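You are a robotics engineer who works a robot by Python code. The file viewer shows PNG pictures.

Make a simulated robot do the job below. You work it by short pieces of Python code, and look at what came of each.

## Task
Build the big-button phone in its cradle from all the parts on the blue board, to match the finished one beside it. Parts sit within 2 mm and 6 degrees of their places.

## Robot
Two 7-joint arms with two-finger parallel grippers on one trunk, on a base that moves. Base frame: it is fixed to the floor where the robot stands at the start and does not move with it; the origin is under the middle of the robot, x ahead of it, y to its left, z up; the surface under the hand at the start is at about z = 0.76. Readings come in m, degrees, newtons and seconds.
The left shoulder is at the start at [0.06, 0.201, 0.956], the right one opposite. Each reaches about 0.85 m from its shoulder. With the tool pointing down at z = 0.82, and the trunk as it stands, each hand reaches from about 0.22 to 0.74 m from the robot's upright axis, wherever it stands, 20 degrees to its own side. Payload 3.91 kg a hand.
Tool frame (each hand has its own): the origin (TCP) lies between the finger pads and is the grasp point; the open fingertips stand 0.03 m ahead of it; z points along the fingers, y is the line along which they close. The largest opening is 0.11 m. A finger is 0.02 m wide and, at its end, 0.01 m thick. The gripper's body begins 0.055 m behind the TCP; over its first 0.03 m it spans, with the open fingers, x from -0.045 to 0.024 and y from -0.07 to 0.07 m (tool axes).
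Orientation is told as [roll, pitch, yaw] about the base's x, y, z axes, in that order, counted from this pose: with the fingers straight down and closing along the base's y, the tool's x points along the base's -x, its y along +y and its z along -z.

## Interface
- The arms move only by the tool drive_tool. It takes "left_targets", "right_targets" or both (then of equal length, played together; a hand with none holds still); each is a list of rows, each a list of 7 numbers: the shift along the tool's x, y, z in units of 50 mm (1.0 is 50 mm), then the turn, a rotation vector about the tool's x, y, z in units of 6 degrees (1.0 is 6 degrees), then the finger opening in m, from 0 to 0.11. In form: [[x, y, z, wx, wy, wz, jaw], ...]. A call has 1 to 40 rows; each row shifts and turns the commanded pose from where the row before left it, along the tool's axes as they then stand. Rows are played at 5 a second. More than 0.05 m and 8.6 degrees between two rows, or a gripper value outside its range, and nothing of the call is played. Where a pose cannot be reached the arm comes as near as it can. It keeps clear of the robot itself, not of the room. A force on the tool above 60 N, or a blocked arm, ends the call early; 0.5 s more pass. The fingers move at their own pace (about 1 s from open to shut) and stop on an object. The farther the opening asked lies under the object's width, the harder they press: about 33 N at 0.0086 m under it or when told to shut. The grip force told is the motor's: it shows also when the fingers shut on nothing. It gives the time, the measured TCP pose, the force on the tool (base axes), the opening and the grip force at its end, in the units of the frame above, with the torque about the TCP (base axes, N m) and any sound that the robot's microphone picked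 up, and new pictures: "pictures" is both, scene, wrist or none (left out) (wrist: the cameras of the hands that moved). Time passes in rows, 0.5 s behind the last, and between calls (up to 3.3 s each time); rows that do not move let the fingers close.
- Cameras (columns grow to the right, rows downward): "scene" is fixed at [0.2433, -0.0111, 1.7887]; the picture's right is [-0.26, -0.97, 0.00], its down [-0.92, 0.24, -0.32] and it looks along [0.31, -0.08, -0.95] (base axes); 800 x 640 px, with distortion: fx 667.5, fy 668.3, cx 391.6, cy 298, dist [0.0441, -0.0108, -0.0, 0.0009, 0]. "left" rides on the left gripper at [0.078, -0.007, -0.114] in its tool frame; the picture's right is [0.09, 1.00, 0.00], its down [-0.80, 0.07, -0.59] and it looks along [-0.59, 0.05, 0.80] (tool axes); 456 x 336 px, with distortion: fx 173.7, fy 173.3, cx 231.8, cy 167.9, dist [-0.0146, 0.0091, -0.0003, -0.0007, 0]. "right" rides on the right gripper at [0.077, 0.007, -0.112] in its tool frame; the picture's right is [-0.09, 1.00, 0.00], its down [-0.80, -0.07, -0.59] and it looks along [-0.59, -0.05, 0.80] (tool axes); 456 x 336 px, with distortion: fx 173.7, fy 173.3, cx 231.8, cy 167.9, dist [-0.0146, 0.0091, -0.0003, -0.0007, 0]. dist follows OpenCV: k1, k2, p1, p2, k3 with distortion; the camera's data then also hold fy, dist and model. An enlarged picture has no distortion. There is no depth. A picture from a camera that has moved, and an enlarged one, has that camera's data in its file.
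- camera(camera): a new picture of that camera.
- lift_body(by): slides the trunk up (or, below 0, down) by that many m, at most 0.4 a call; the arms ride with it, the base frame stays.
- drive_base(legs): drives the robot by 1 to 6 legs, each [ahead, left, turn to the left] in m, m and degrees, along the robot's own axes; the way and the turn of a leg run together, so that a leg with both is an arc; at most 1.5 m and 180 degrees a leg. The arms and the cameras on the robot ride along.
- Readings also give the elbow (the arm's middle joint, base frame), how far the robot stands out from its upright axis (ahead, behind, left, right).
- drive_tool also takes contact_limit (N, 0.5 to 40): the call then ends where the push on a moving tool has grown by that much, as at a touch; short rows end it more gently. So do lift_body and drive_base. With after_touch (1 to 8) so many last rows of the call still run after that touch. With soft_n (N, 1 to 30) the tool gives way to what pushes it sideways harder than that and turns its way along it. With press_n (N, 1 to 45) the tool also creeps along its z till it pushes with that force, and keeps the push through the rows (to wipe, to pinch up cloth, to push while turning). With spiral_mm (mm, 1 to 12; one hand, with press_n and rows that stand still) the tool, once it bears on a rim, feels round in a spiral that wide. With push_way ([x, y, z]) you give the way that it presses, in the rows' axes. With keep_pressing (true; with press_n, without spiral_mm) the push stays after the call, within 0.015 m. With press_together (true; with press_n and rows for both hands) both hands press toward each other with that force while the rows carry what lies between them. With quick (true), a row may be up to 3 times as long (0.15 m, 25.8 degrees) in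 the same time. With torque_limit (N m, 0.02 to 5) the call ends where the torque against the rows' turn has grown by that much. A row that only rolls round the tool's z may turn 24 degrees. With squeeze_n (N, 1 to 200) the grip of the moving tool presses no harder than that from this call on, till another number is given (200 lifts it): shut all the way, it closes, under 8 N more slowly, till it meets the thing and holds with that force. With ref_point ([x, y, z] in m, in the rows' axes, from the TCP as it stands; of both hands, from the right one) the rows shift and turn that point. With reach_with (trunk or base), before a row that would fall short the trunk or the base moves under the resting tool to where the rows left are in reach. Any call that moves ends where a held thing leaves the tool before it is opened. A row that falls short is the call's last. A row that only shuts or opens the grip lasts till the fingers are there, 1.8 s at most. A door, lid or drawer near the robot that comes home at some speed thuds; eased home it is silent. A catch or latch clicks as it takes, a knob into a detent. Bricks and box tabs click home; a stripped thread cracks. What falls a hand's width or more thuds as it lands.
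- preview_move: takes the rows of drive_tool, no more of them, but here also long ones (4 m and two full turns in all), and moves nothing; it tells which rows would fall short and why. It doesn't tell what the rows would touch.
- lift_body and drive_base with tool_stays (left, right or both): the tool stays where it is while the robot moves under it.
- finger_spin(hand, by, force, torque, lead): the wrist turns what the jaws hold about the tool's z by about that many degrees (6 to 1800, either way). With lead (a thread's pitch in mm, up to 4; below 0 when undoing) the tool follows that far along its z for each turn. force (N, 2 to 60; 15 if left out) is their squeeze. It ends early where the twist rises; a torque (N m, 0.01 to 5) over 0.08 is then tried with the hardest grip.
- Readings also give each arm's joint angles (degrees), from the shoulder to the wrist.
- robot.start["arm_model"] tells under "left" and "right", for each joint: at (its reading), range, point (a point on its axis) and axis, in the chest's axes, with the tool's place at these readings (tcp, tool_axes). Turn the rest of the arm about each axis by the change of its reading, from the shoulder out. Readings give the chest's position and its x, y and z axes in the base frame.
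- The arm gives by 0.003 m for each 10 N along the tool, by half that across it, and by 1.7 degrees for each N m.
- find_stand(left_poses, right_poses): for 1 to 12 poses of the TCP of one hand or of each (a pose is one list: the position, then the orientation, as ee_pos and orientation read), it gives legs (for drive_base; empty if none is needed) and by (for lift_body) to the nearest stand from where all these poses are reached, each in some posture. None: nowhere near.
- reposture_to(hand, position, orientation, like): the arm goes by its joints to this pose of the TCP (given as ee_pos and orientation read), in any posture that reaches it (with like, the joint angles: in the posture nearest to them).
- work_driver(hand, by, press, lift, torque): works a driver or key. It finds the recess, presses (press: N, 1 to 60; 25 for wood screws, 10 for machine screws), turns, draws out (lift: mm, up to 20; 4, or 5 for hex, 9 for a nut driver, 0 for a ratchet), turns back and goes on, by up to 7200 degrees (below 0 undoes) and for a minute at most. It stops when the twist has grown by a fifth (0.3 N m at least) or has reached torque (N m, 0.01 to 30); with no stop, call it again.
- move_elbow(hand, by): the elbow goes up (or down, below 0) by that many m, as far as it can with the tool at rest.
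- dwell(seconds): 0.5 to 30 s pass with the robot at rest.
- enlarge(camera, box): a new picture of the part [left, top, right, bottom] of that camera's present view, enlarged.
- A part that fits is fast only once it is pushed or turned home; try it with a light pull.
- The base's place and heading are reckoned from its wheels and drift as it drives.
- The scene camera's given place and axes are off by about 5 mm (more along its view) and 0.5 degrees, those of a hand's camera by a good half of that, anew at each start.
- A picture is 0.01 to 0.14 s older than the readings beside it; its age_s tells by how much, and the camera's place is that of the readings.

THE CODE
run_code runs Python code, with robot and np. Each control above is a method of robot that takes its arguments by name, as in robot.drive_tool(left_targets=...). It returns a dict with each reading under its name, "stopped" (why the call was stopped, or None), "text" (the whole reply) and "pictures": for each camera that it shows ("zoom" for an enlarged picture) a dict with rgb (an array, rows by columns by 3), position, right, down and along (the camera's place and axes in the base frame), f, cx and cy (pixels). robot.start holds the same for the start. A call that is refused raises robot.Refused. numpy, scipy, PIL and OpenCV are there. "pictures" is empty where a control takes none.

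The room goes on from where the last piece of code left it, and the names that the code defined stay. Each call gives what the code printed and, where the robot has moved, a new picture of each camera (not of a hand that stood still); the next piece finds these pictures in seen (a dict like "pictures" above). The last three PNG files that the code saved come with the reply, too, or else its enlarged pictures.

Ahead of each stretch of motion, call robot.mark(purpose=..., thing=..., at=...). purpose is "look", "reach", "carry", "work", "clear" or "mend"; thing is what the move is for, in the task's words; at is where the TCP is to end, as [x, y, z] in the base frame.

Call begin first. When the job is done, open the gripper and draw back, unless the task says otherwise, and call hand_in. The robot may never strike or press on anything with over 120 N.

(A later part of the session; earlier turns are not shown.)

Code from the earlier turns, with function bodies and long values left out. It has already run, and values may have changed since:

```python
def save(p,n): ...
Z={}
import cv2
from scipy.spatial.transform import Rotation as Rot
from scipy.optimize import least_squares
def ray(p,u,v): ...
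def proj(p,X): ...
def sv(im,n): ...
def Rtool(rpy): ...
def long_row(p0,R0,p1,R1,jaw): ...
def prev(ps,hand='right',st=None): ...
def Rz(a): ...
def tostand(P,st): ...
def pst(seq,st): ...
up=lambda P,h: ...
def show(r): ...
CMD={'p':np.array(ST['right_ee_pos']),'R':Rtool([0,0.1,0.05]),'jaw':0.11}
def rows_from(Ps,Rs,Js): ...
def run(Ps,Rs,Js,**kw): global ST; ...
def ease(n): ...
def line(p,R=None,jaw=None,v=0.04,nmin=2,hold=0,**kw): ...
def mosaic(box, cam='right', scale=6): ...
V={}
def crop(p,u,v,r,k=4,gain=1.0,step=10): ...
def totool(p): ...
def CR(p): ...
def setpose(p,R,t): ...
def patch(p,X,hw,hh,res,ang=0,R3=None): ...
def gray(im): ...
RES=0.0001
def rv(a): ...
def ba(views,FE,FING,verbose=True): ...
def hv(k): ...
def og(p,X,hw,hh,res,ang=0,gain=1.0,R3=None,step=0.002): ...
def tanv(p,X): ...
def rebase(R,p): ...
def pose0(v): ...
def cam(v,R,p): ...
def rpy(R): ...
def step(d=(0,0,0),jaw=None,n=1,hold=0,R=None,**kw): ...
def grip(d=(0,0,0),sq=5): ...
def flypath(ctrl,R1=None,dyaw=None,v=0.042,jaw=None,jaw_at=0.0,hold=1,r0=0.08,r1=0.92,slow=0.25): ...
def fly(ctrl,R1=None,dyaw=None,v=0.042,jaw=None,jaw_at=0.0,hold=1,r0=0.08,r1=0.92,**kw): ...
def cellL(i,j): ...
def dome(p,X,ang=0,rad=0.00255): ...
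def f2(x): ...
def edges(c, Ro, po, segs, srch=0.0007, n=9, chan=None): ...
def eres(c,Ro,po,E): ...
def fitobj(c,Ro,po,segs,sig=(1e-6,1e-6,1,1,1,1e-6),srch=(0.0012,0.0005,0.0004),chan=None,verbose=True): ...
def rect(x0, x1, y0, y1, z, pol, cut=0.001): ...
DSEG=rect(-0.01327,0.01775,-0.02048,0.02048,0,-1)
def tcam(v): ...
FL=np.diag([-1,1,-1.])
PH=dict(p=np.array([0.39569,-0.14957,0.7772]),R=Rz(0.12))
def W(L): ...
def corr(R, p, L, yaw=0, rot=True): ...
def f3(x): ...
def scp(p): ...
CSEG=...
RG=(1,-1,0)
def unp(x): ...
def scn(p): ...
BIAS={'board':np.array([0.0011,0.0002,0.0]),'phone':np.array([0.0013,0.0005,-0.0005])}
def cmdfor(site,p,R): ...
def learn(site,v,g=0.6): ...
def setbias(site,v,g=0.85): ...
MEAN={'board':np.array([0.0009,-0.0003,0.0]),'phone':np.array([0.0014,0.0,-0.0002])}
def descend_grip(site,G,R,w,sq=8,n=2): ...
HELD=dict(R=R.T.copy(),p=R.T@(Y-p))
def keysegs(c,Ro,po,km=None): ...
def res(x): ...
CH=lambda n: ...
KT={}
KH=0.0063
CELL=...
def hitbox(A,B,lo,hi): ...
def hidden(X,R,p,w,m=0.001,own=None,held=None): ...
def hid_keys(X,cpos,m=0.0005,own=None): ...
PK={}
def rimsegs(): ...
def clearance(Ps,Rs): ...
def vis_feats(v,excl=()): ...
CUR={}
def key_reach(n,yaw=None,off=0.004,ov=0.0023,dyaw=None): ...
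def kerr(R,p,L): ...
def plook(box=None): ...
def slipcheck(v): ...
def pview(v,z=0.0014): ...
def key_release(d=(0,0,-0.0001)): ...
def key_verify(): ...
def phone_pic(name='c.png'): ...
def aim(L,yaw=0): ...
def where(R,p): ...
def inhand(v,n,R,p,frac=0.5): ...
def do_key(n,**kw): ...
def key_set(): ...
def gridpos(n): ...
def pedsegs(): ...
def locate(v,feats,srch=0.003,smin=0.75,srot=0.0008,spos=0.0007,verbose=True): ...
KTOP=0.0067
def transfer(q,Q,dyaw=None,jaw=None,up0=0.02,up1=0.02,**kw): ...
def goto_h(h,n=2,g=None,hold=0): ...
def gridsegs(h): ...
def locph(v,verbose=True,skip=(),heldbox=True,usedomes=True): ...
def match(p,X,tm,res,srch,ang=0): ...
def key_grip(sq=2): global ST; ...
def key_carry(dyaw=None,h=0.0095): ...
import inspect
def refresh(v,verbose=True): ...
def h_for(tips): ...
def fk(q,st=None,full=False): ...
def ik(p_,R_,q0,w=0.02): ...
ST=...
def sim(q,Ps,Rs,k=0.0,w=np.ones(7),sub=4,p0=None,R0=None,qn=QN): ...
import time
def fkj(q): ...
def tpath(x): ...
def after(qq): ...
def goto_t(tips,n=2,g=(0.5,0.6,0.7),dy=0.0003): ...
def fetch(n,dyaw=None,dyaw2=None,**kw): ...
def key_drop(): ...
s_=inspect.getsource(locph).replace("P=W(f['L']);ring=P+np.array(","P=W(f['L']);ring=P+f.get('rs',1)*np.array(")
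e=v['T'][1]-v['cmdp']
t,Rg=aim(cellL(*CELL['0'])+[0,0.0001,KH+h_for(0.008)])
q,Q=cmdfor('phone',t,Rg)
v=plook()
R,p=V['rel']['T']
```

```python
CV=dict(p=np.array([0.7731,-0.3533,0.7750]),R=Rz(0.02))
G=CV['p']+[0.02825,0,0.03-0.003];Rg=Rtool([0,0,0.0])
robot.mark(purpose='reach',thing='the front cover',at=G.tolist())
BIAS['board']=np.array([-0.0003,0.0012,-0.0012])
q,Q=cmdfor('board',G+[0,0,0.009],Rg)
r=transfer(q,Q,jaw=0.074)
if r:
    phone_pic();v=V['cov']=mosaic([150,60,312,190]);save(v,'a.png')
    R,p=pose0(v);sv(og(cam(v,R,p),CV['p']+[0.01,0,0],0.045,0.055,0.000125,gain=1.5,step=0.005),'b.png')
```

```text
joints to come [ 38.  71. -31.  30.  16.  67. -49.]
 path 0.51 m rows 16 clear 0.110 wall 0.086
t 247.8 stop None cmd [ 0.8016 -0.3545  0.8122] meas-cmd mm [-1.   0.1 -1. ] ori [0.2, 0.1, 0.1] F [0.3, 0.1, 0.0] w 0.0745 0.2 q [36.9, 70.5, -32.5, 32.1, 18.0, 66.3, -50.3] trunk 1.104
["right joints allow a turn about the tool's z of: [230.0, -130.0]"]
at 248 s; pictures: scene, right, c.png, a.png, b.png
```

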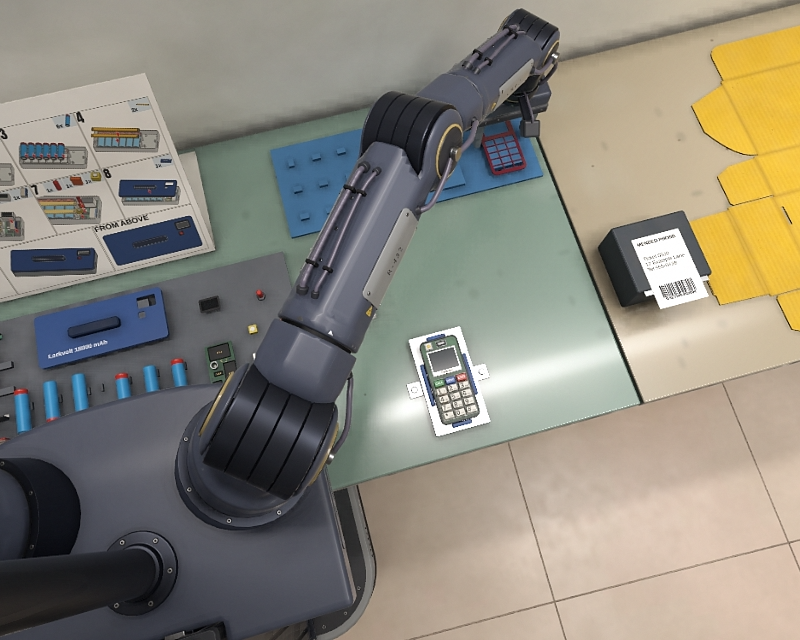

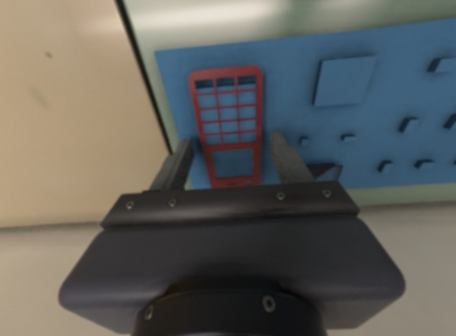

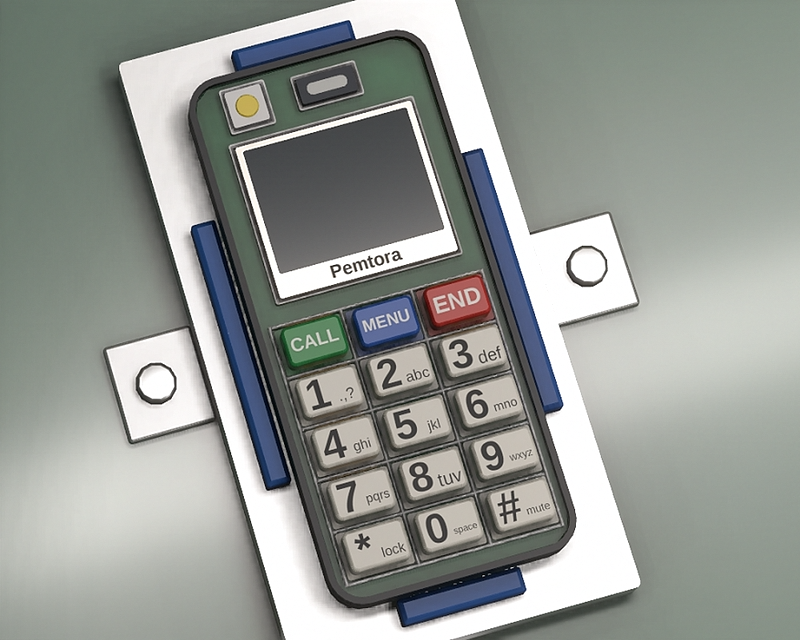

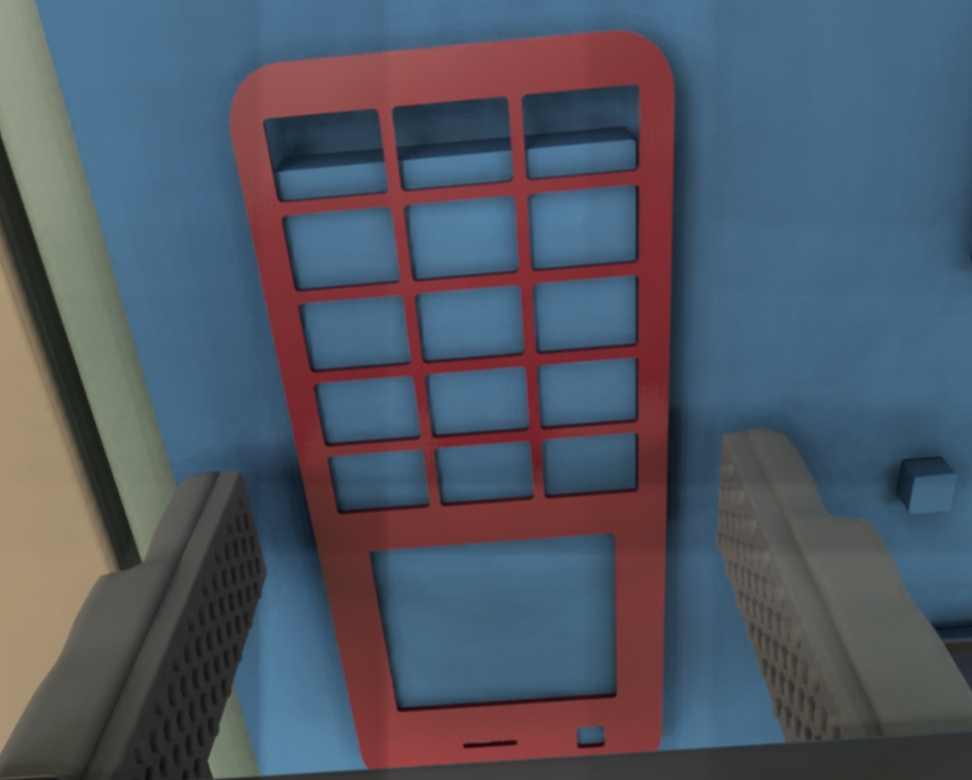

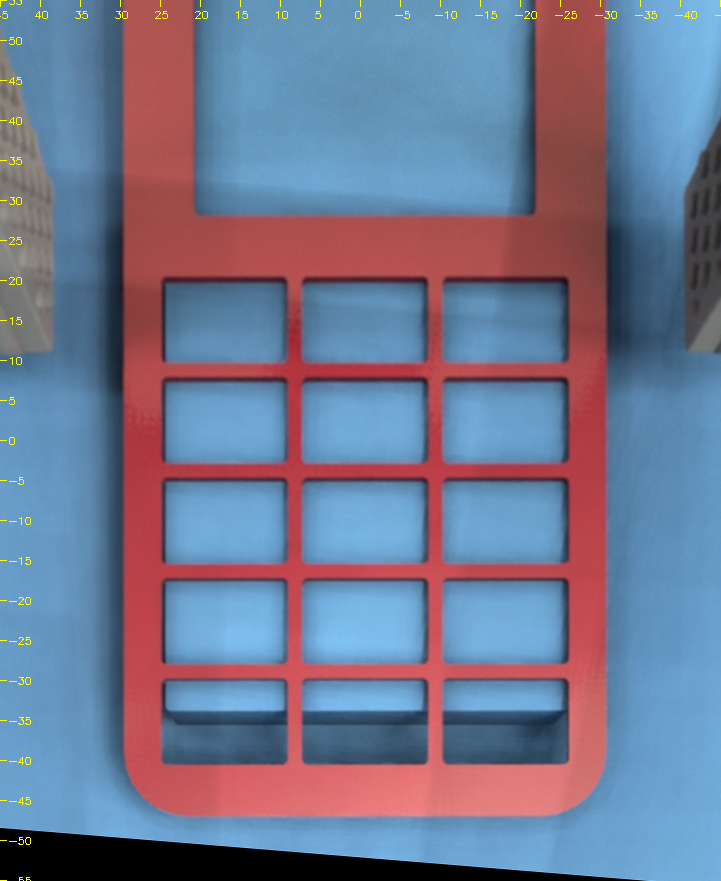

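```python
def covsegs(rows=range(5),win=True):
    S=[];hx,hy=0.00535,0.00785
    for i in rows:
        x=0.025-0.0125*i
        for j,y in enumerate((0.0175,0,-0.0175)):
            S.append(((x-hx,y+hy-0.0015,0),(x-hx,y-hy+0.0015,0),-1))
            if j==0: S.append(((x-hx+0.0015,y-hy,0),(x+hx-0.002,y-hy,0),-1))
            else: S.append(((x+hx-0.002,y+hy,0),(x-hx+0.0015,y+hy,0),-1))
    for x0,x1 in((-0.027,-0.012),(-0.012,0.003),(0.003,0.014),(0.045,0.065),(0.065,0.083)):
        S+=[((x1,0.03,0),(x0,0.03,0),1),((x0,-0.03,0),(x1,-0.03,0),1)]
    if win: S.append(((WX0,0.018,0),(WX0,-0.018,0),-1))
    return S
WX0=0.0380
def covfit(v,Rp=None,sig=(0.01,0.01,1,1,1,1),S=None,verbose=True,srch=(0.0012,0.0005,0.0004),chan=RG):
    c=tcam(v);S=S or covsegs()
    S=[s for s in S if not hidden(np.array(s[:2])@Rp[0].T+Rp[1],np.eye(3),np.zeros(3),v['width'],0.001).any()]
    Ro,po=fitobj(c,Rp[0],Rp[1],S,sig,srch=srch,chan=chan,verbose=verbose)
    return Ro,po,S
v=V['cov'];R,p=pose0(v)
Ro,po,S=covfit(v,(R.T@CV['R'],R.T@(CV['p']-p)))
print('in tool',(po*1000).round(2),Rot.from_matrix(FL@Ro if False else Rtool([0,0,0])@Ro).as_euler('xyz',degrees=True).round(2))
E=edges(tcam(v),Ro,po,S,0.0004,chan=RG)
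print([round(float(np.median([q[4] for q in E if q[0]==i]))*1000,2) if any(q[0]==i for q in E) else None for i in range(len(S))])
print('world',(p+R@po)*1000,Rot.from_matrix(R@Ro).as_euler('xyz',degrees=True).round(2))
sv(og(tcam(v),po+Ro@[0.056,0,0],0.034,0.04,0.0001,gain=1.5,R3=Ro,step=0.002),'a.png')
```

```text
fit n 257 med px 0.12 drot [0.03 0.14 0.  ] dp [ 0.33 -0.53 -0.85] seg mm [0.01, -0.04, -0.02, 0.02, 0.0, -0.0, -0.02, -0.05]
in tool [28.14  0.31 35.12] [-0.27 -0.02 -0.15]
[0.01, -0.04, -0.02, 0.02, 0.0, -0.0, -0.02, -0.05, -0.03, 0.01, -0.02, -0.01, -0.03, -0.05, -0.02, 0.02, -0.0, -0.01, -0.01, -0.03, 0.0, -0.0, 0.01, -0.03, 0.04, -0.01, 0.05, 0.02, 0.07, -0.0, -0.02, 0.01, -0.02, -0.02, -0.02, -0.02, -0.07, -0.02, 0.01]
world [ 772.7697 -353.8328  775.8493] [-0.03  0.14  0.02]
at 248 s; pictures: a.png
```

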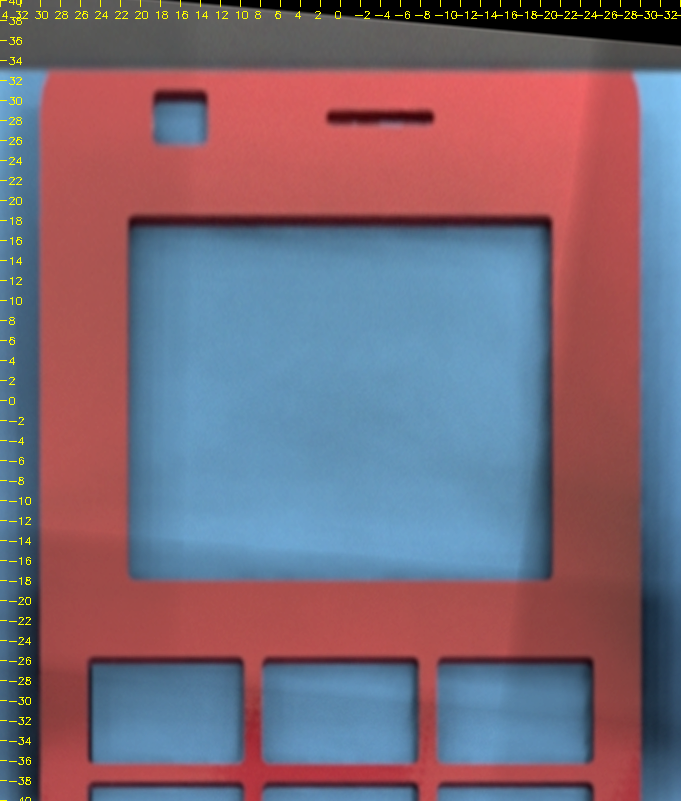

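```python
d=CMD['R']@np.array([0.02814-0.02825,0.00031,0.03512-0.0273]);p=CMD['p'];Q=rv(np.radians([-0.12,0,-0.05]))@CMD['R']
run([p+d*0.6,p+d],[Q,Q],[CMD['jaw'],0.0],squeeze_n=8)
for k in range(4):
    if k>0 and ST['right_width']<0.0608 and ST['right_grip_force']>4: break
    ST=robot.dwell(seconds=0.5)
print(ST['right_width'],ST['right_grip_force'],ST['right_contact_force'],ST['clock'])
CB=[150,60,312,190]
v=V['covg']=mosaic(CB);save(v,'a.png')
Ro,po,S=covfit(v,(Ro,po-[0,0.0003,0.0078]),srch=(0.0015,0.0006,0.0004))
def cvp(Ro,po): print('cover in tool',(po*1000).round(2),'top at grip %.2f'%((po+Ro@[0.02825,0,0])[2]*1000),Rot.from_matrix(Rtool([0,0,0])@Ro).as_euler('xyz',degrees=True).round(2))
cvp(Ro,po)
```

```text
t 249.4 stop None cmd [ 0.8017 -0.3542  0.8044] meas-cmd mm [-0.5 -0.1 -1.6] ori [0.0, 0.3, 0.1] F [0.6, -0.4, 0.1] w 0.0599 10.6 q [37.1, 71.4, -32.5, 31.5, 17.9, 65.8, -50.0] trunk 1.104
["right joints allow a turn about the tool's z of: [230.0, -130.0]"]
0.0601 10.0 [-0.1, -0.1, 0.3] 249.9
fit n 257 med px 0.10 drot [-0.03 -0.03 -0.01] dp [0.57 0.05 0.4 ] seg mm [0.0, -0.03, -0.02, -0.01, 0.01, 0.01, -0.01, -0.06]
cover in tool [28.71  0.06 27.72] top at grip 27.70 [-0.24 -0.05 -0.14]
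at 250 s; pictures: scene, right, a.png
```

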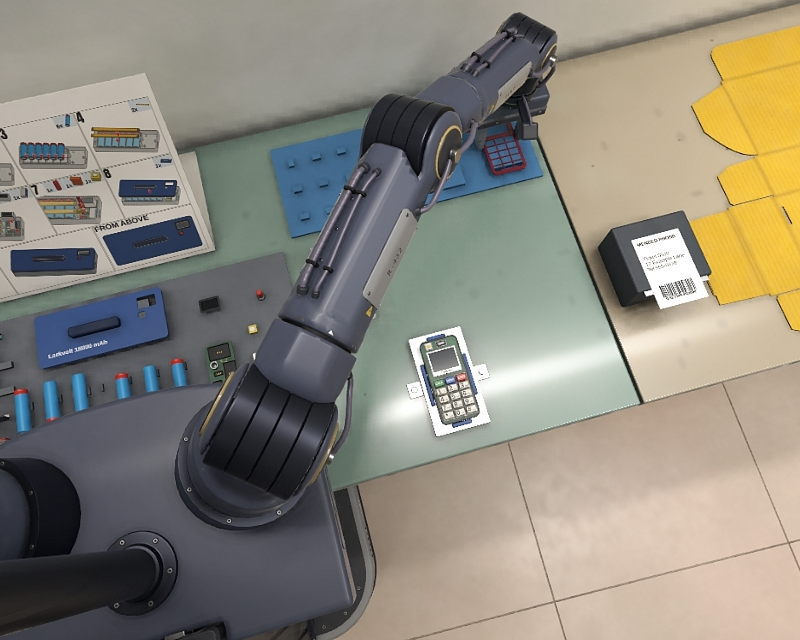

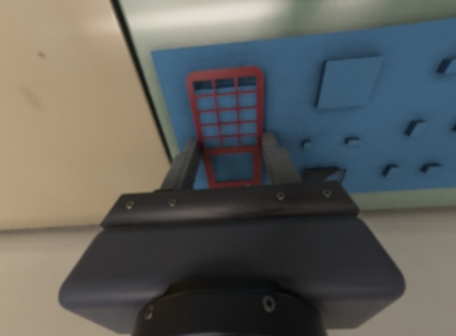

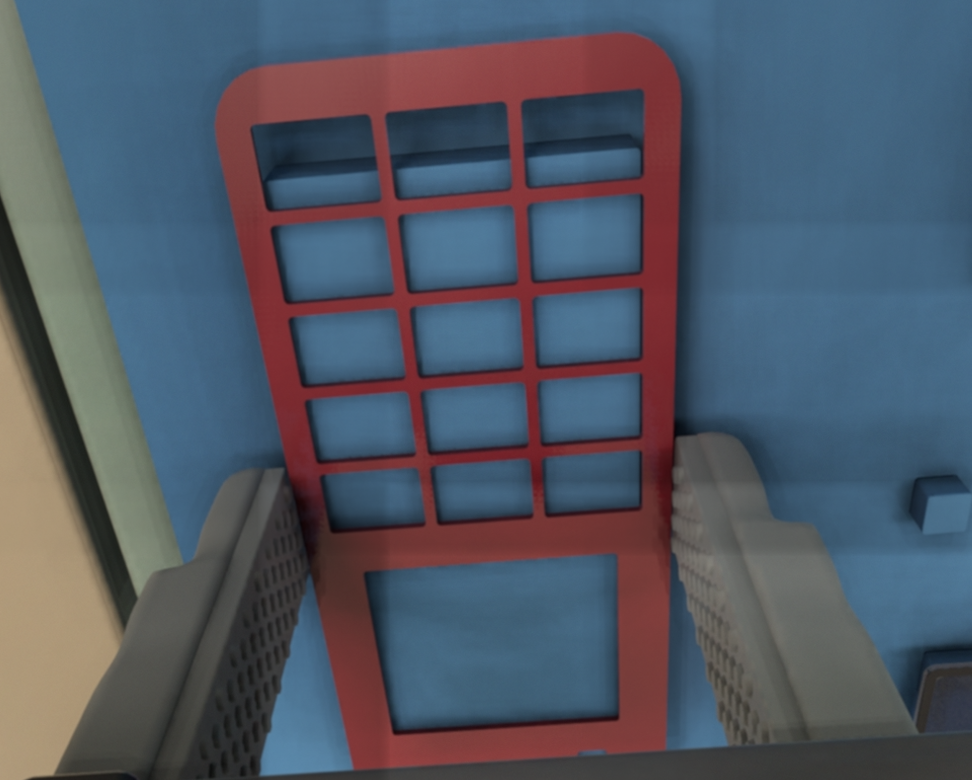

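```python
HELD.update(R=Ro,p=po,cy=None,box=None);CUR['n']='cover'
BIAS['phone']=np.array([0.0,0.0004,-0.0016])
t,Rg=aim([0,0,0.0128]);q,Q=cmdfor('phone',t,Rg);print(t,rpy(Rg),rpy(Q))
robot.mark(purpose='carry',thing='the front cover',at=(t-[0,0,0.008]).tolist())
r=transfer(q,Q,up0=0.025,up1=0.025)
if r:
    v=V['cph']=mosaic(CB);save(v,'a.png')
    Ro,po,S=covfit(v,(Ro,po));cvp(Ro,po)
```

```text
[ 0.424  -0.1498  0.8177] [ 0.2395  0.0483 -0.014 ] [ 0.2594  0.1483 -0.094 ]
 joints to come [ 66.  28. -11. 134.  18.  -1. -93.]
 path 0.47 m rows 15 clear 0.090 wall 0.086
t 254.0 stop None cmd [ 0.424  -0.1502  0.8193] meas-cmd mm [ 0.4  0.6 -0.6] ori [0.3, 0.0, 0.0] F [-0.4, -0.1, -0.2] w 0.0601 9.8 q [67.7, 27.5, -10.0, 134.1, 17.5, -0.5, -93.3] trunk 1.1052
["right joints allow a turn about the tool's z of: [340.0, -260.0]"]
fit n 251 med px 0.31 drot [-0.26 -0.27 -0.05] dp [-0.08 -0.04  0.37] seg mm [0.04, -0.04, 0.06, 0.05, 0.05, -0.05, -0.02, -0.17]
cover in tool [28.63  0.02 28.09] top at grip 27.94 [ 0.02 -0.32 -0.09]
at 254 s; pictures: scene, right, a.png
```

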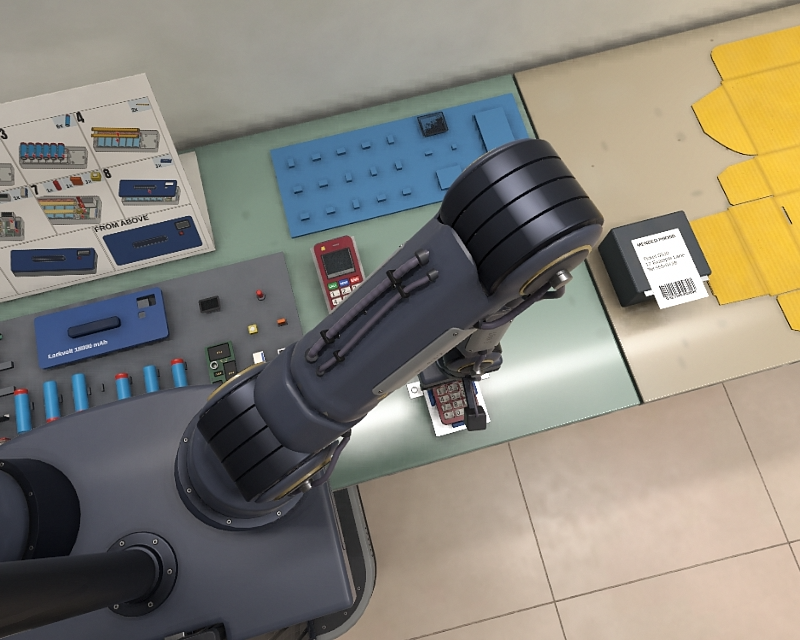

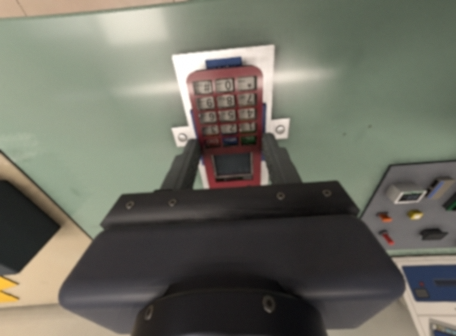

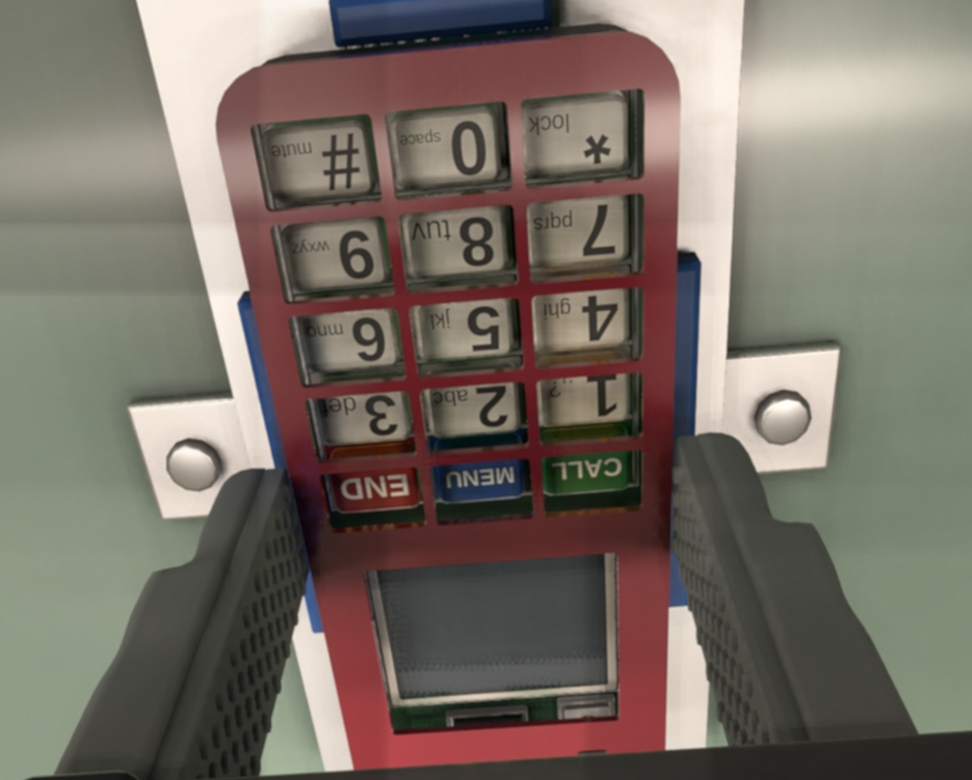

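```python
Ro,po=HELD['R'],HELD['p']
def mmatch(c,X,tm,srch,ang,R,p,Rc,pc,top=True):
    H,W_=tm.shape[:2];res=RES
    im,ok=patch(c,X,(W_//2)*res+srch,(H//2)*res+srch,res,ang)
    jj,ii=np.meshgrid(np.arange(W_)-W_//2,np.arange(H)-H//2)
    P=X+np.c_[-ii.ravel()*res,-jj.ravel()*res,np.zeros(H*W_)]@Rz(ang).T
    o=Rc.T@(c['position']-pc);Pl=(P-pc)@Rc;m=np.ones(H*W_,bool);L0=Rc.T@(X-pc)
    cx,cy=np.round(L0[0]/0.0125)*0.0125,np.round(L0[1]/0.0175)*0.0175
    for z in(0,-0.0015):
        if Pl[:,2].mean()>z: continue
        Q_=o+(Pl-o)*((z-o[2])/(Pl[:,2]-o[2]))[:,None];m&=(np.abs(Q_[:,0]-cx)<0.00535-0.0007)&(np.abs(Q_[:,1]-cy)<0.00785-0.0007)
    m=m.reshape(H,W_);m[:2]=m[-2:]=False;m[:,:2]=m[:,-2:]=False
    if m.mean()<0.4: return None,0
    def hp(a,w):
        g=np.log(gray(a)+10).astype(np.float32);w=w.astype(np.float32)
        return g-cv2.GaussianBlur(g*w,(0,0),6)/np.maximum(cv2.GaussianBlur(w,(0,0),6),1e-3)
    k=(im.shape[0]-H)//2;T=hp(tm,m)[m];T=(T-T.mean())/np.linalg.norm(T-T.mean());C=np.zeros((2*k+1,2*k+1))
    for i in range(2*k+1):
        for j in range(2*k+1):
            A=hp(im[i:i+H,j:j+W_],m)[m];A=A-A.mean();C[i,j]=A@T/np.linalg.norm(A)
    _,s,_,(j,i)=cv2.minMaxLoc(C)
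    if not(0<i<2*k and 0<j<2*k): return None,0
    dj=0.5*(C[i,j-1]-C[i,j+1])/(C[i,j-1]-2*C[i,j]+C[i,j+1]);di=0.5*(C[i-1,j]-C[i+1,j])/(C[i-1,j]-2*C[i,j]+C[i+1,j])
    return X+Rz(ang)@np.array([-(i+di-k)*res,-(j+dj-k)*res,0]),s
def locleg(v,Ro=None,po=None,s0=0.0018):
    Ro=HELD['R'] if Ro is None else Ro;po=HELD['p'] if po is None else po
    R0,p0=pose0(v);R0=Rz(-0.38)@R0;p0=p0+[-0.0002,0.0009,-0.0003];R,p=R0,p0;a=rpy(PH['R']@FL)[2]
    for it in range(2):
        c=cam(v,R,p);X=[];U=[];nm=[]
        for n,ij in CELL.items():
            P=W(cellL(*ij)+[0,0,KTOP]);Y,s=mmatch(c,P,KT[n]['tm'],s0 if it==0 else 0.0007,a,R,p,R@Ro,p+R@po)
            if Y is not None and s>0.7: X.append(P);U.append(proj(c,Y)[0]);nm.append(n)
        X=np.array(X);U=np.array(U)
        s=least_squares(lambda x:np.r_[((proj(cam(v,rv(x[:3])@R0,p0+x[3:]),X)-U)/0.8).ravel(),x[:3]/np.array([0.001,0.001,0.004]),x[3:]/0.0008],np.r_[Rot.from_matrix(R@R0.T).as_rotvec(),p-p0],x_scale=1e-3)
        R,p=rv(s.x[:3])@R0,p0+s.x[3:]
    v['T']=(R,p);c=cam(v,R,p);cov=np.linalg.inv(s.jac.T@s.jac)
    print(' locleg',len(X),'sd',(np.sqrt(np.diag(cov))[3:]*1000).round(2),'vs readings',(s.x[3:]*1000).round(2),np.degrees(s.x[:3]).round(2),'vs cmd',((p-v['cmdp'])*1000).round(2),np.degrees(Rot.from_matrix(R@v['cmdR'].T).as_rotvec()).round(2))
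    Rc,pc=R@Ro,p+R@po;w=PH['R'].T@(pc-PH['p'])*1000;e=Rot.from_matrix(PH['R'].T@Rc).as_euler('xyz',degrees=True)
    offs={}
    for n,P,uv in zip(nm,X,U):
        o,d=ray(c,*uv);Y=o+d*(P[2]-o[2])/d[2];offs[n]=((Rc.T@(Y-pc)-cellL(*CELL[n]))*1000)[:2].round(2).tolist()
    print(' cover origin in phone',w.round(2),'rpy',e.round(2));print(' keys in holes',offs)
    CUR.update(d=w,e=e);return w,e
print(RES,KT['5']['tm'].shape);t0=time.time();locleg(V['cph']);print(time.time()-t0)
```

```text
0.0001 (75, 125, 3)
 locleg 15 sd [0.08 0.06 0.21] vs readings [-0.71 -0.24  0.57] [ 0.01 -0.01 -0.04] vs cmd [-1.19  0.9  -0.45] [ 0.11 -0.14 -0.22]
 cover origin in phone [-1.17  0.72 13.93] rpy [ 0.13 -0.04 -0.3 ]
 keys in holes {'CALL': [1.01, -0.68], 'MENU': [0.9, -0.63], 'END': [1.23, -0.7], '1': [0.94, -0.58], '2': [1.33, -0.59], '3': [1.25, -0.74], '4': [1.09, -0.74], '5': [1.17, -0.79], '6': [1.42, -0.81], '7': [1.0, -0.78], '8': [1.04, -0.75], '9': [1.38, -0.8], '*': [1.14, -0.75], '0': [1.14, -0.75], '#': [1.38, -0.91]}
19.550429344177246
at 254 s; pictures: none, as the robot has not moved
```

```python
def cov_goto(z,n=2,g=(0.7,0.7,0.7),gr=0.8,**kw):
    v=V['cph'];R,p=v['T'];e=p-v['cmdp'];m=np.array([-0.0002,0.0005,-0.0014]);b=m+np.array(g)*(e-m)
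    t,Rg=aim([0,0,z]);er=Rot.from_matrix(R@v['cmdR'].T).as_rotvec();mr=np.radians([0.05,-0.1,-0.25]);er=mr+gr*(er-mr)*[0.5,0.5,1]
    return step(t-b-CMD['p'],R=rv(-er)@Rg,n=n,**kw)
def clook(s0=0.0014):
    v=V['cph']=mosaic(CB);locleg(v,s0=s0);return v
cov_goto(0.0095);v=clook();save(v,'a.png')
```

```text
t 254.7 stop None cmd [ 0.4249 -0.1505  0.8151] meas-cmd mm [-1.2 -0.3 -0.3] ori [0.4, -0.1, 0.1] F [0.6, 0.2, -0.5] w 0.0601 9.8 q [68.0, 28.5, -9.4, 133.6, 17.5, -1.0, -93.2] trunk 1.1052
["right joints allow a turn about the tool's z of: [340.0, -180.0]"]
 locleg 15 sd [0.07 0.06 0.2 ] vs readings [-0.07  0.1   0.13] [ 0.02 -0.01 -0.04] vs cmd [-0.88  0.63 -0.58] [ 0.25 -0.21 -0.5 ]
 cover origin in phone [0.06 0.07 9.6 ] rpy [ 0.17 -0.1  -0.28]
 keys in holes {'CALL': [-0.22, -0.04], 'MENU': [-0.33, 0.01], 'END': [-0.0, -0.07], '1': [-0.26, 0.07], '2': [0.11, 0.06], '3': [0.01, -0.09], '4': [-0.14, -0.08], '5': [-0.07, -0.14], '6': [0.17, -0.16], '7': [-0.24, -0.13], '8': [-0.2, -0.1], '9': [0.12, -0.15], '*': [-0.1, -0.09], '0': [-0.11, -0.1], '#': [0.14, -0.25]}
at 255 s; pictures: scene, right, a.png
```

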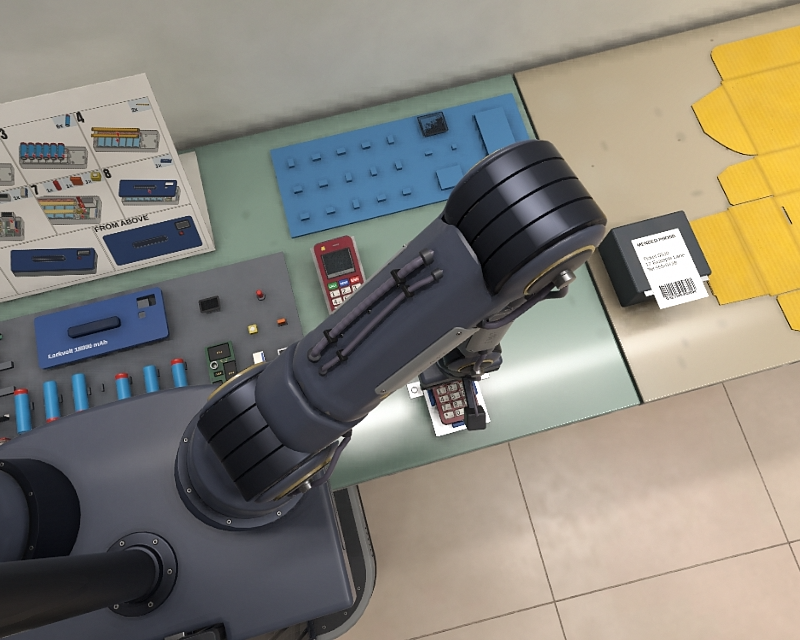

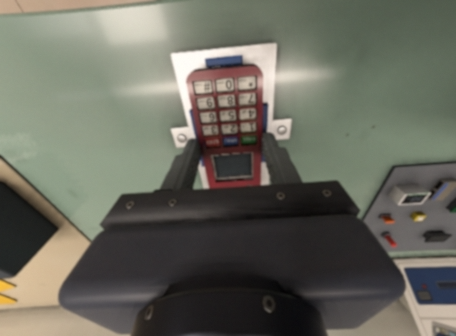

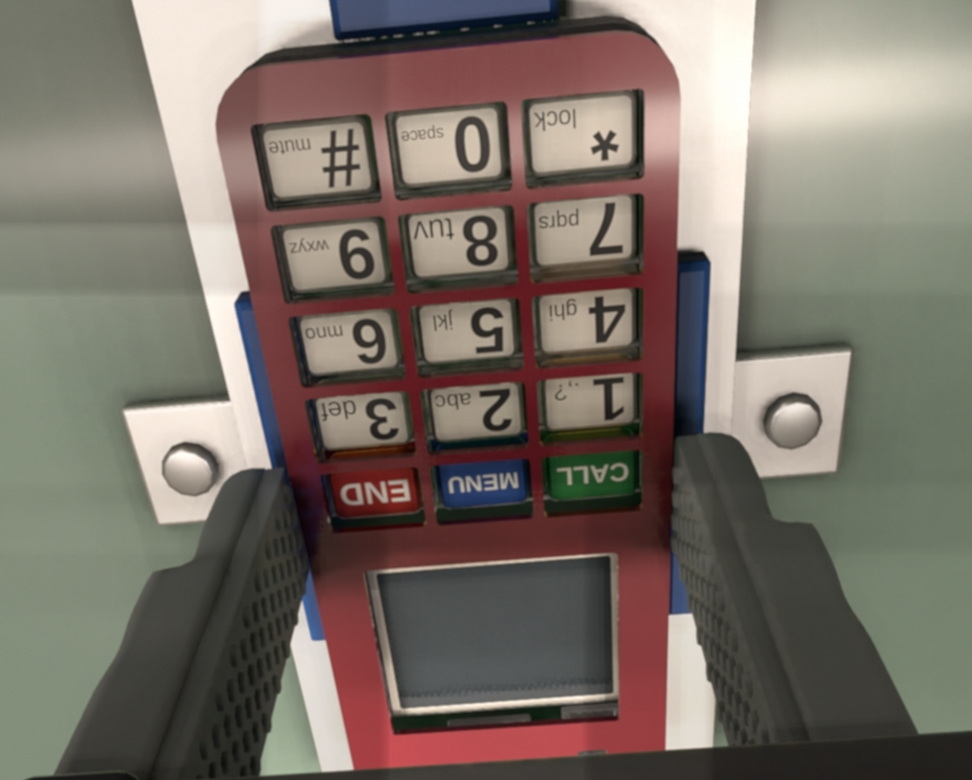

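```python
step([0.0001,0.0,-0.0032],R=Rz(0.22)@rv(np.radians([-0.08,0.05,0]))@CMD['R'],n=2);v=clook();save(v,'a.png')
Ro2,po2,S=covfit(v,(HELD['R'],HELD['p']));cvp(Ro2,po2)
```

```text
t 255.4 stop None cmd [ 0.425  -0.1505  0.8119] meas-cmd mm [-0.1 -0.8 -0.4] ori [-0.2, 0.2, 0.6] F [0.0, -0.2, -0.3] w 0.0601 9.9 q [68.1, 29.2, -9.1, 133.8, 17.3, -2.4, -93.2] trunk 1.1053
["right joints allow a turn about the tool's z of: [340.0, -180.0]"]
 locleg 15 sd [0.07 0.05 0.19] vs readings [-0.66  0.32  0.24] [ 0.02 -0.01 -0.15] vs cmd [-0.75  0.91 -0.39] [-0.21 -0.04 -0.32]
 cover origin in phone [ 0.18 -0.11  6.71] rpy [-0.37  0.12  0.12]
 keys in holes {'CALL': [-0.2, -0.08], 'MENU': [-0.33, 0.03], 'END': [-0.23, 0.02], '1': [-0.24, 0.11], '2': [-0.01, 0.02], '3': [-0.24, 0.06], '4': [-0.14, 0.18], '5': [-0.2, 0.06], '6': [-0.04, 0.08], '7': [-0.27, 0.2], '8': [-0.32, 0.11], '9': [-0.08, 0.13], '*': [-0.1, 0.25], '0': [-0.23, 0.21], '#': [-0.1, 0.18]}
fit n 249 med px 0.19 drot [ 0.18 -0.08  0.04] dp [-0.07 -0.02  0.44] seg mm [0.15, 0.1, 0.12, 0.08, None, -0.07, -0.01, -0.01]
cover in tool [28.64  0.05 28.16] top at grip 28.10 [-0.42 -0.13 -0.17]
at 255 s; pictures: scene, right, a.png
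```

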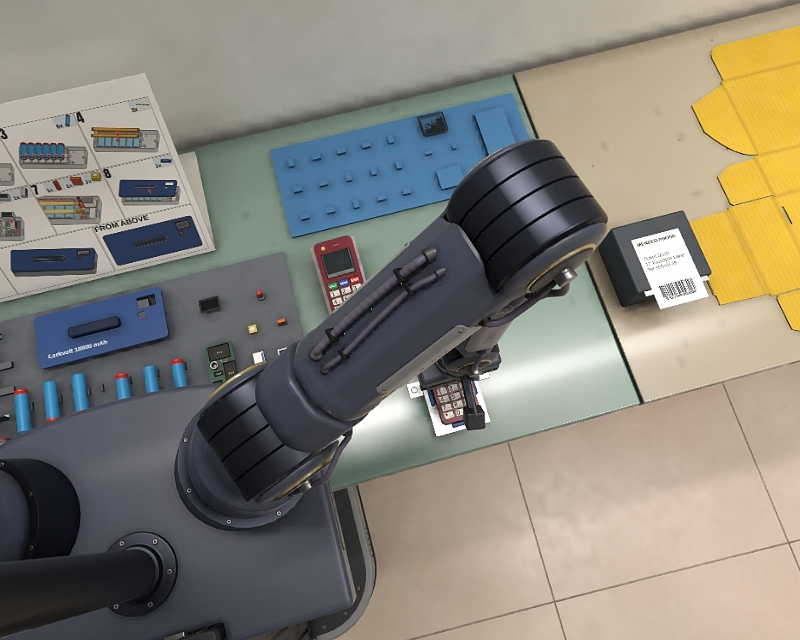

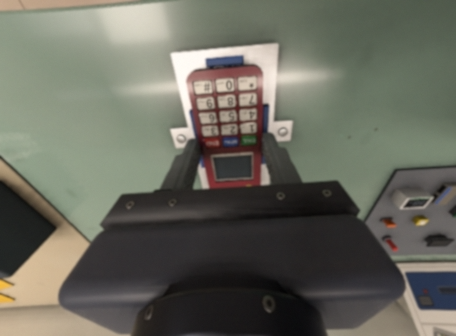

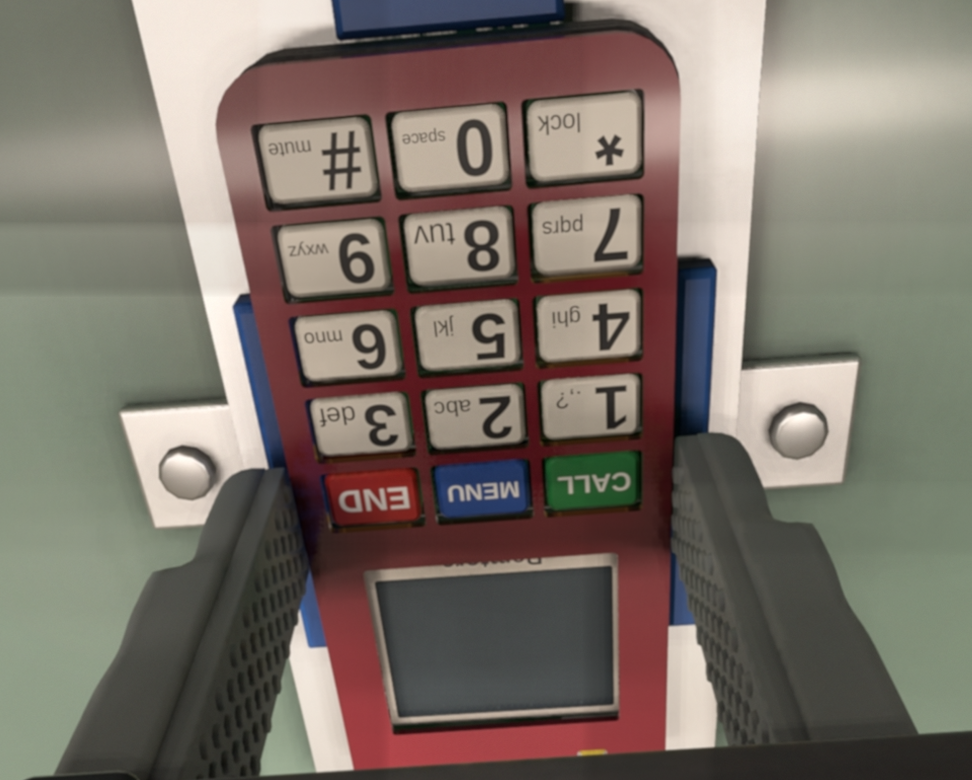

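```python
r=step([-0.0001,0.0,-0.0028],R=rv(np.radians([0.12,0,0]))@CMD['R'],n=2);v=clook();save(v,'a.png')
Ro2,po2,S=covfit(v,(HELD['R'],HELD['p']));cvp(Ro2,po2);print(r['right_torque'] if 'right_torque' in r else [k for k in r])
```

```text
t 256.1 stop None cmd [ 0.4249 -0.1505  0.8091] meas-cmd mm [-0.2 -0.1  0.8] ori [0.1, 0.3, 0.5] F [0.0, 1.2, 5.6] w 0.0601 10.2 q [68.3, 29.6, -9.0, 133.4, 17.1, -2.1, -93.2] trunk 1.1054
["right joints allow a turn about the tool's z of: [340.0, -180.0]", 'heard: snap']
 locleg 15 sd [0.07 0.05 0.19] vs readings [-0.39 -0.12  0.83] [ 0.01 -0.01  0.01] vs cmd [-1.03  1.08  1.02] [-0.08  0.04 -0.2 ]
 cover origin in phone [-0.24  0.12  5.36] rpy [-0.12  0.21  0.24]
 keys in holes {'CALL': [0.24, -0.37], 'MENU': [0.06, -0.26], 'END': [0.13, -0.28], '1': [0.21, -0.16], '2': [0.37, -0.22], '3': [0.13, -0.22], '4': [0.32, -0.06], '5': [0.21, -0.18], '6': [0.33, -0.16], '7': [0.19, -0.01], '8': [0.09, -0.09], '9': [0.29, -0.08], '*': [0.36, 0.07], '0': [0.2, 0.03], '#': [0.28, -0.01]}
fit n 250 med px 0.18 drot [0.09 0.09 0.03] dp [-0.1  -0.05  0.37] seg mm [0.1, 0.15, 0.13, 0.02, 0.01, 0.1, -0.03, -0.02]
cover in tool [28.61  0.01 28.09] top at grip 28.11 [-0.33  0.04 -0.17]
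[0.0, -0.01, 0.04]
at 256 s; pictures: scene, a.png
```

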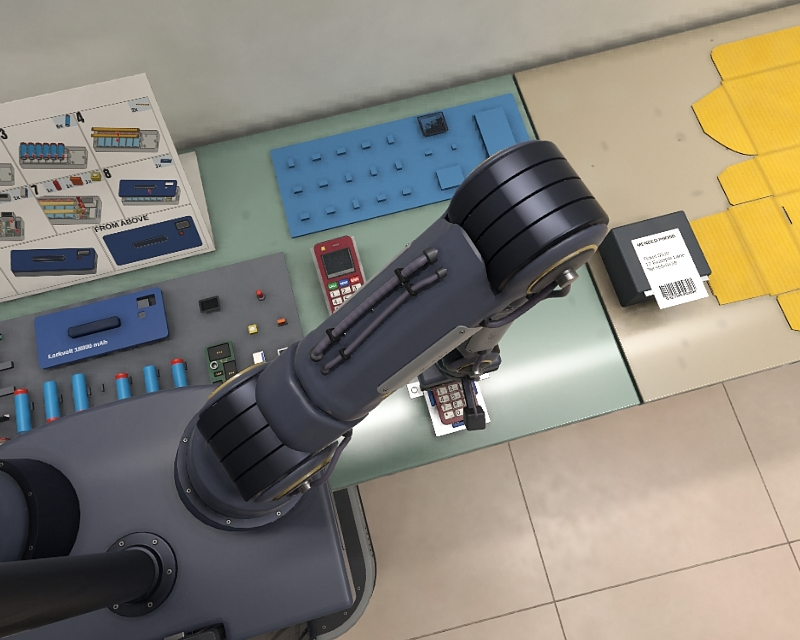

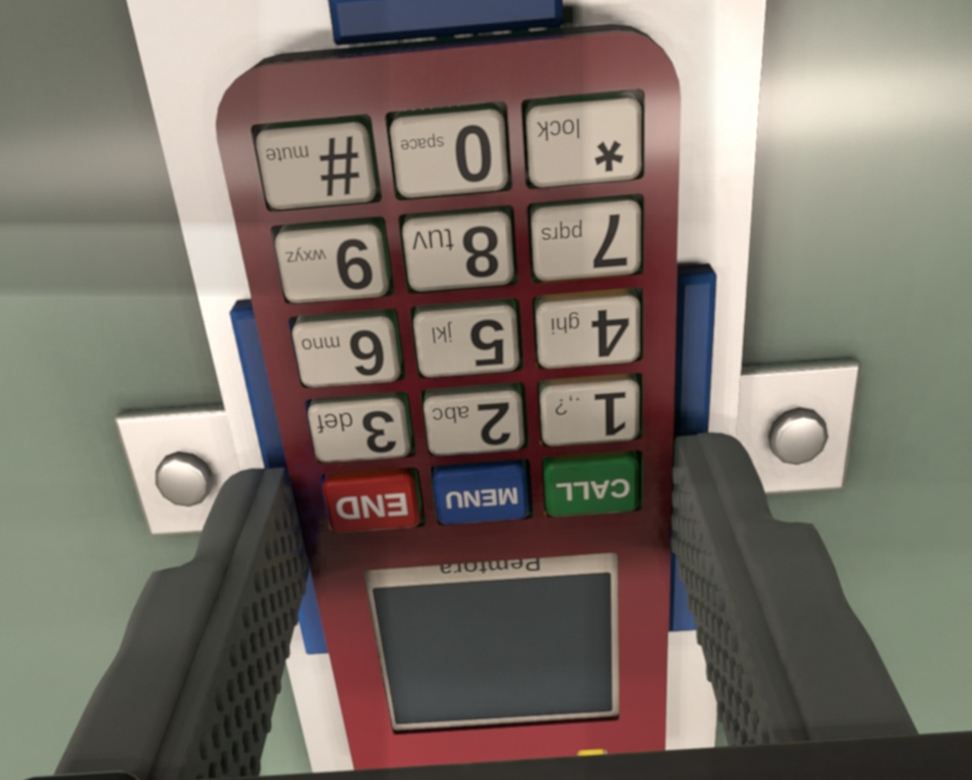

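```python
robot.mark(purpose='clear',thing='the front cover',at=(CMD['p']+[0,0,0.002]).tolist())
step([0,0,0.0017],jaw=0.067,n=1)
v=V['cph']=mosaic(CB);save(v,'a.png')
Ro2,po2,S=covfit(v,(HELD['R'],HELD['p']),srch=(0.0015,0.0006,0.0004));cvp(Ro2,po2);locleg(v,Ro2,po2,s0=0.0014)
```

```text
t 257.3 stop None cmd [ 0.4249 -0.1505  0.8108] meas-cmd mm [-0.2 -0.4 -1.1] ori [0.2, 0.4, 0.5] F [0.2, -0.3, 0.2] w 0.0719 0.1 q [67.6, 29.7, -9.5, 133.3, 17.3, -2.0, -93.0] trunk 1.1052
["right joints allow a turn about the tool's z of: [340.0, -180.0]"]
fit n 250 med px 0.18 drot [ 0.09 -0.03  0.08] dp [ 0.08  0.28 -0.13] seg mm [0.08, 0.14, 0.13, -0.0, 0.03, 0.07, -0.06, -0.02]
cover in tool [28.79  0.34 27.59] top at grip 27.55 [-0.32 -0.07 -0.22]
 locleg 15 sd [0.07 0.05 0.19] vs readings [-0.4   0.15  0.46] [ 0.01 -0.01  0.02] vs cmd [-0.82  0.72 -1.14] [ 0.04  0.18 -0.14]
 cover origin in phone [-0.17  0.06  5.1 ] rpy [-0.08  0.32  0.22]
 keys in holes {'CALL': [0.18, -0.31], 'MENU': [-0.0, -0.23], 'END': [0.07, -0.17], '1': [0.14, -0.1], '2': [0.32, -0.2], '3': [0.07, -0.12], '4': [0.26, -0.01], '5': [0.13, -0.14], '6': [0.27, -0.09], '7': [0.13, 0.13], '8': [0.01, -0.07], '9': [0.23, -0.01], '*': [0.26, 0.1], '0': [0.1, 0.05], '#': [0.23, 0.05]}
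at 257 s; pictures: scene, right, a.png
```

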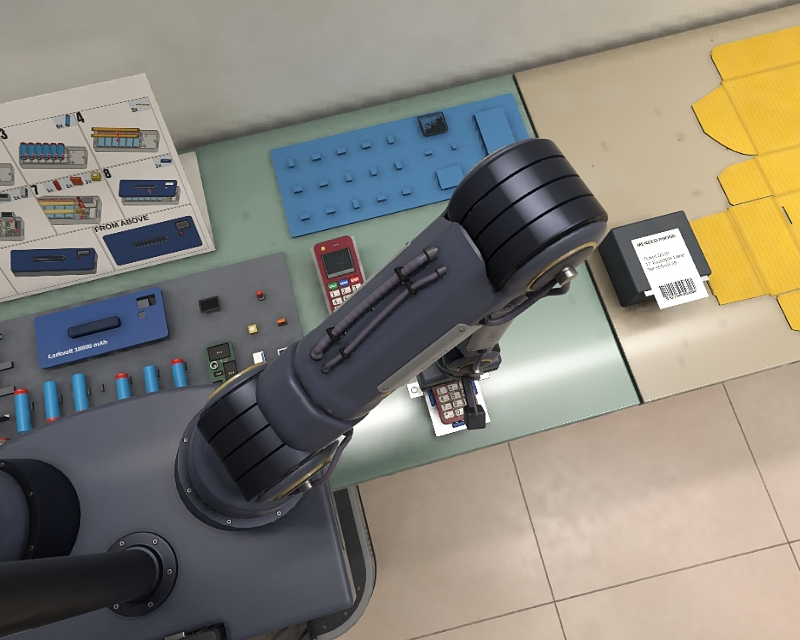

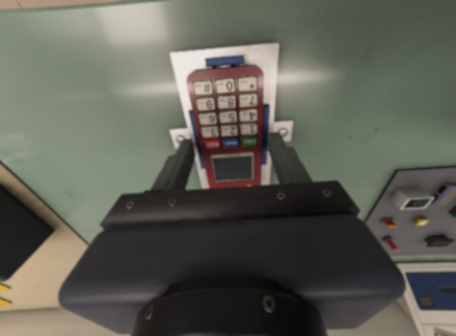

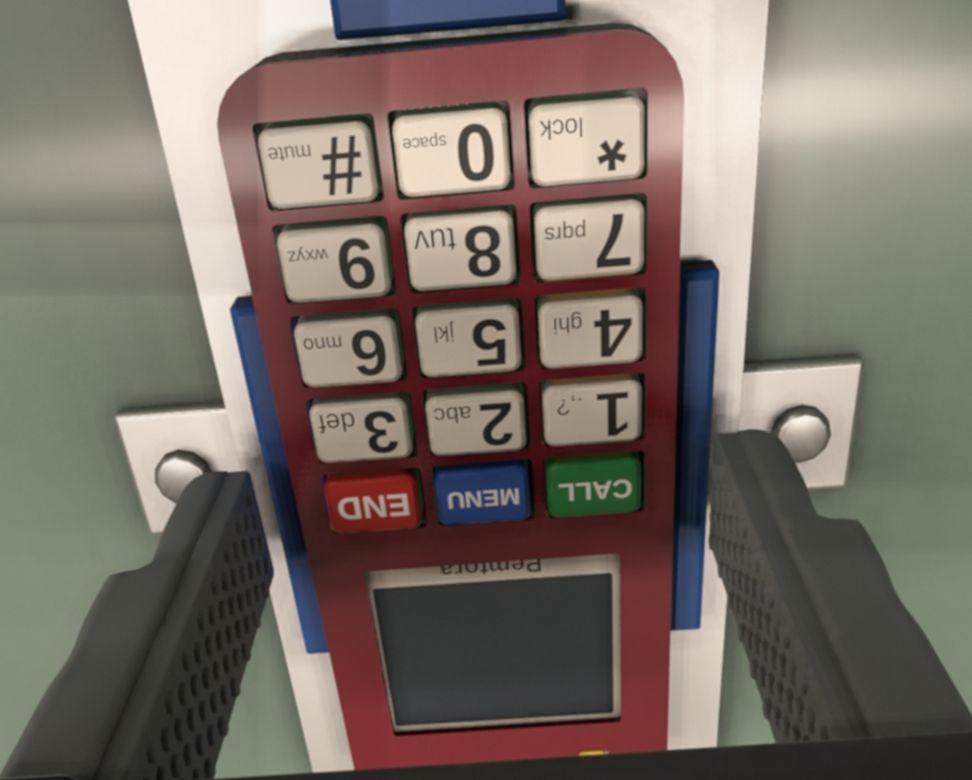

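```python
LN=dict(p=np.array([0.8605,-0.2525,0.774]))
G=LN['p']+[0,0,0.03-0.002]
robot.mark(purpose='reach',thing='the lens',at=G.tolist())
BIAS['board']=np.array([-0.0004,0.001,-0.0012]);HELD['box']=None
q,Q=cmdfor('board',G+[0,0,0.008],Rtool([0,0,0]))
r=transfer(q,Q,jaw=0.058)
if r:
    phone_pic();v=V['len']=mosaic([165,75,300,185]);save(v,'a.png')
    R,p=pose0(v);sv(og(cam(v,R,p),LN['p'],0.03,0.028,0.00007,gain=2.0,step=0.002),'b.png')
```

```text
joints to come [ 23.  71. -38.  41.  22.  61. -42.]
 path 0.48 m rows 15 clear 0.073 wall 0.027
t 260.7 stop None cmd [ 0.8609 -0.2535  0.8112] meas-cmd mm [-1.1 -0.7 -1.6] ori [0.1, 0.0, 0.2] F [-0.5, -0.3, -0.3] w 0.0578 0.0 q [22.6, 70.6, -38.1, 42.3, 21.9, 61.0, -42.5] trunk 1.103
["right joints allow a turn about the tool's z of: [220.0, -140.0]"]
at 261 s; pictures: scene, right, c.png, a.png, b.png
```

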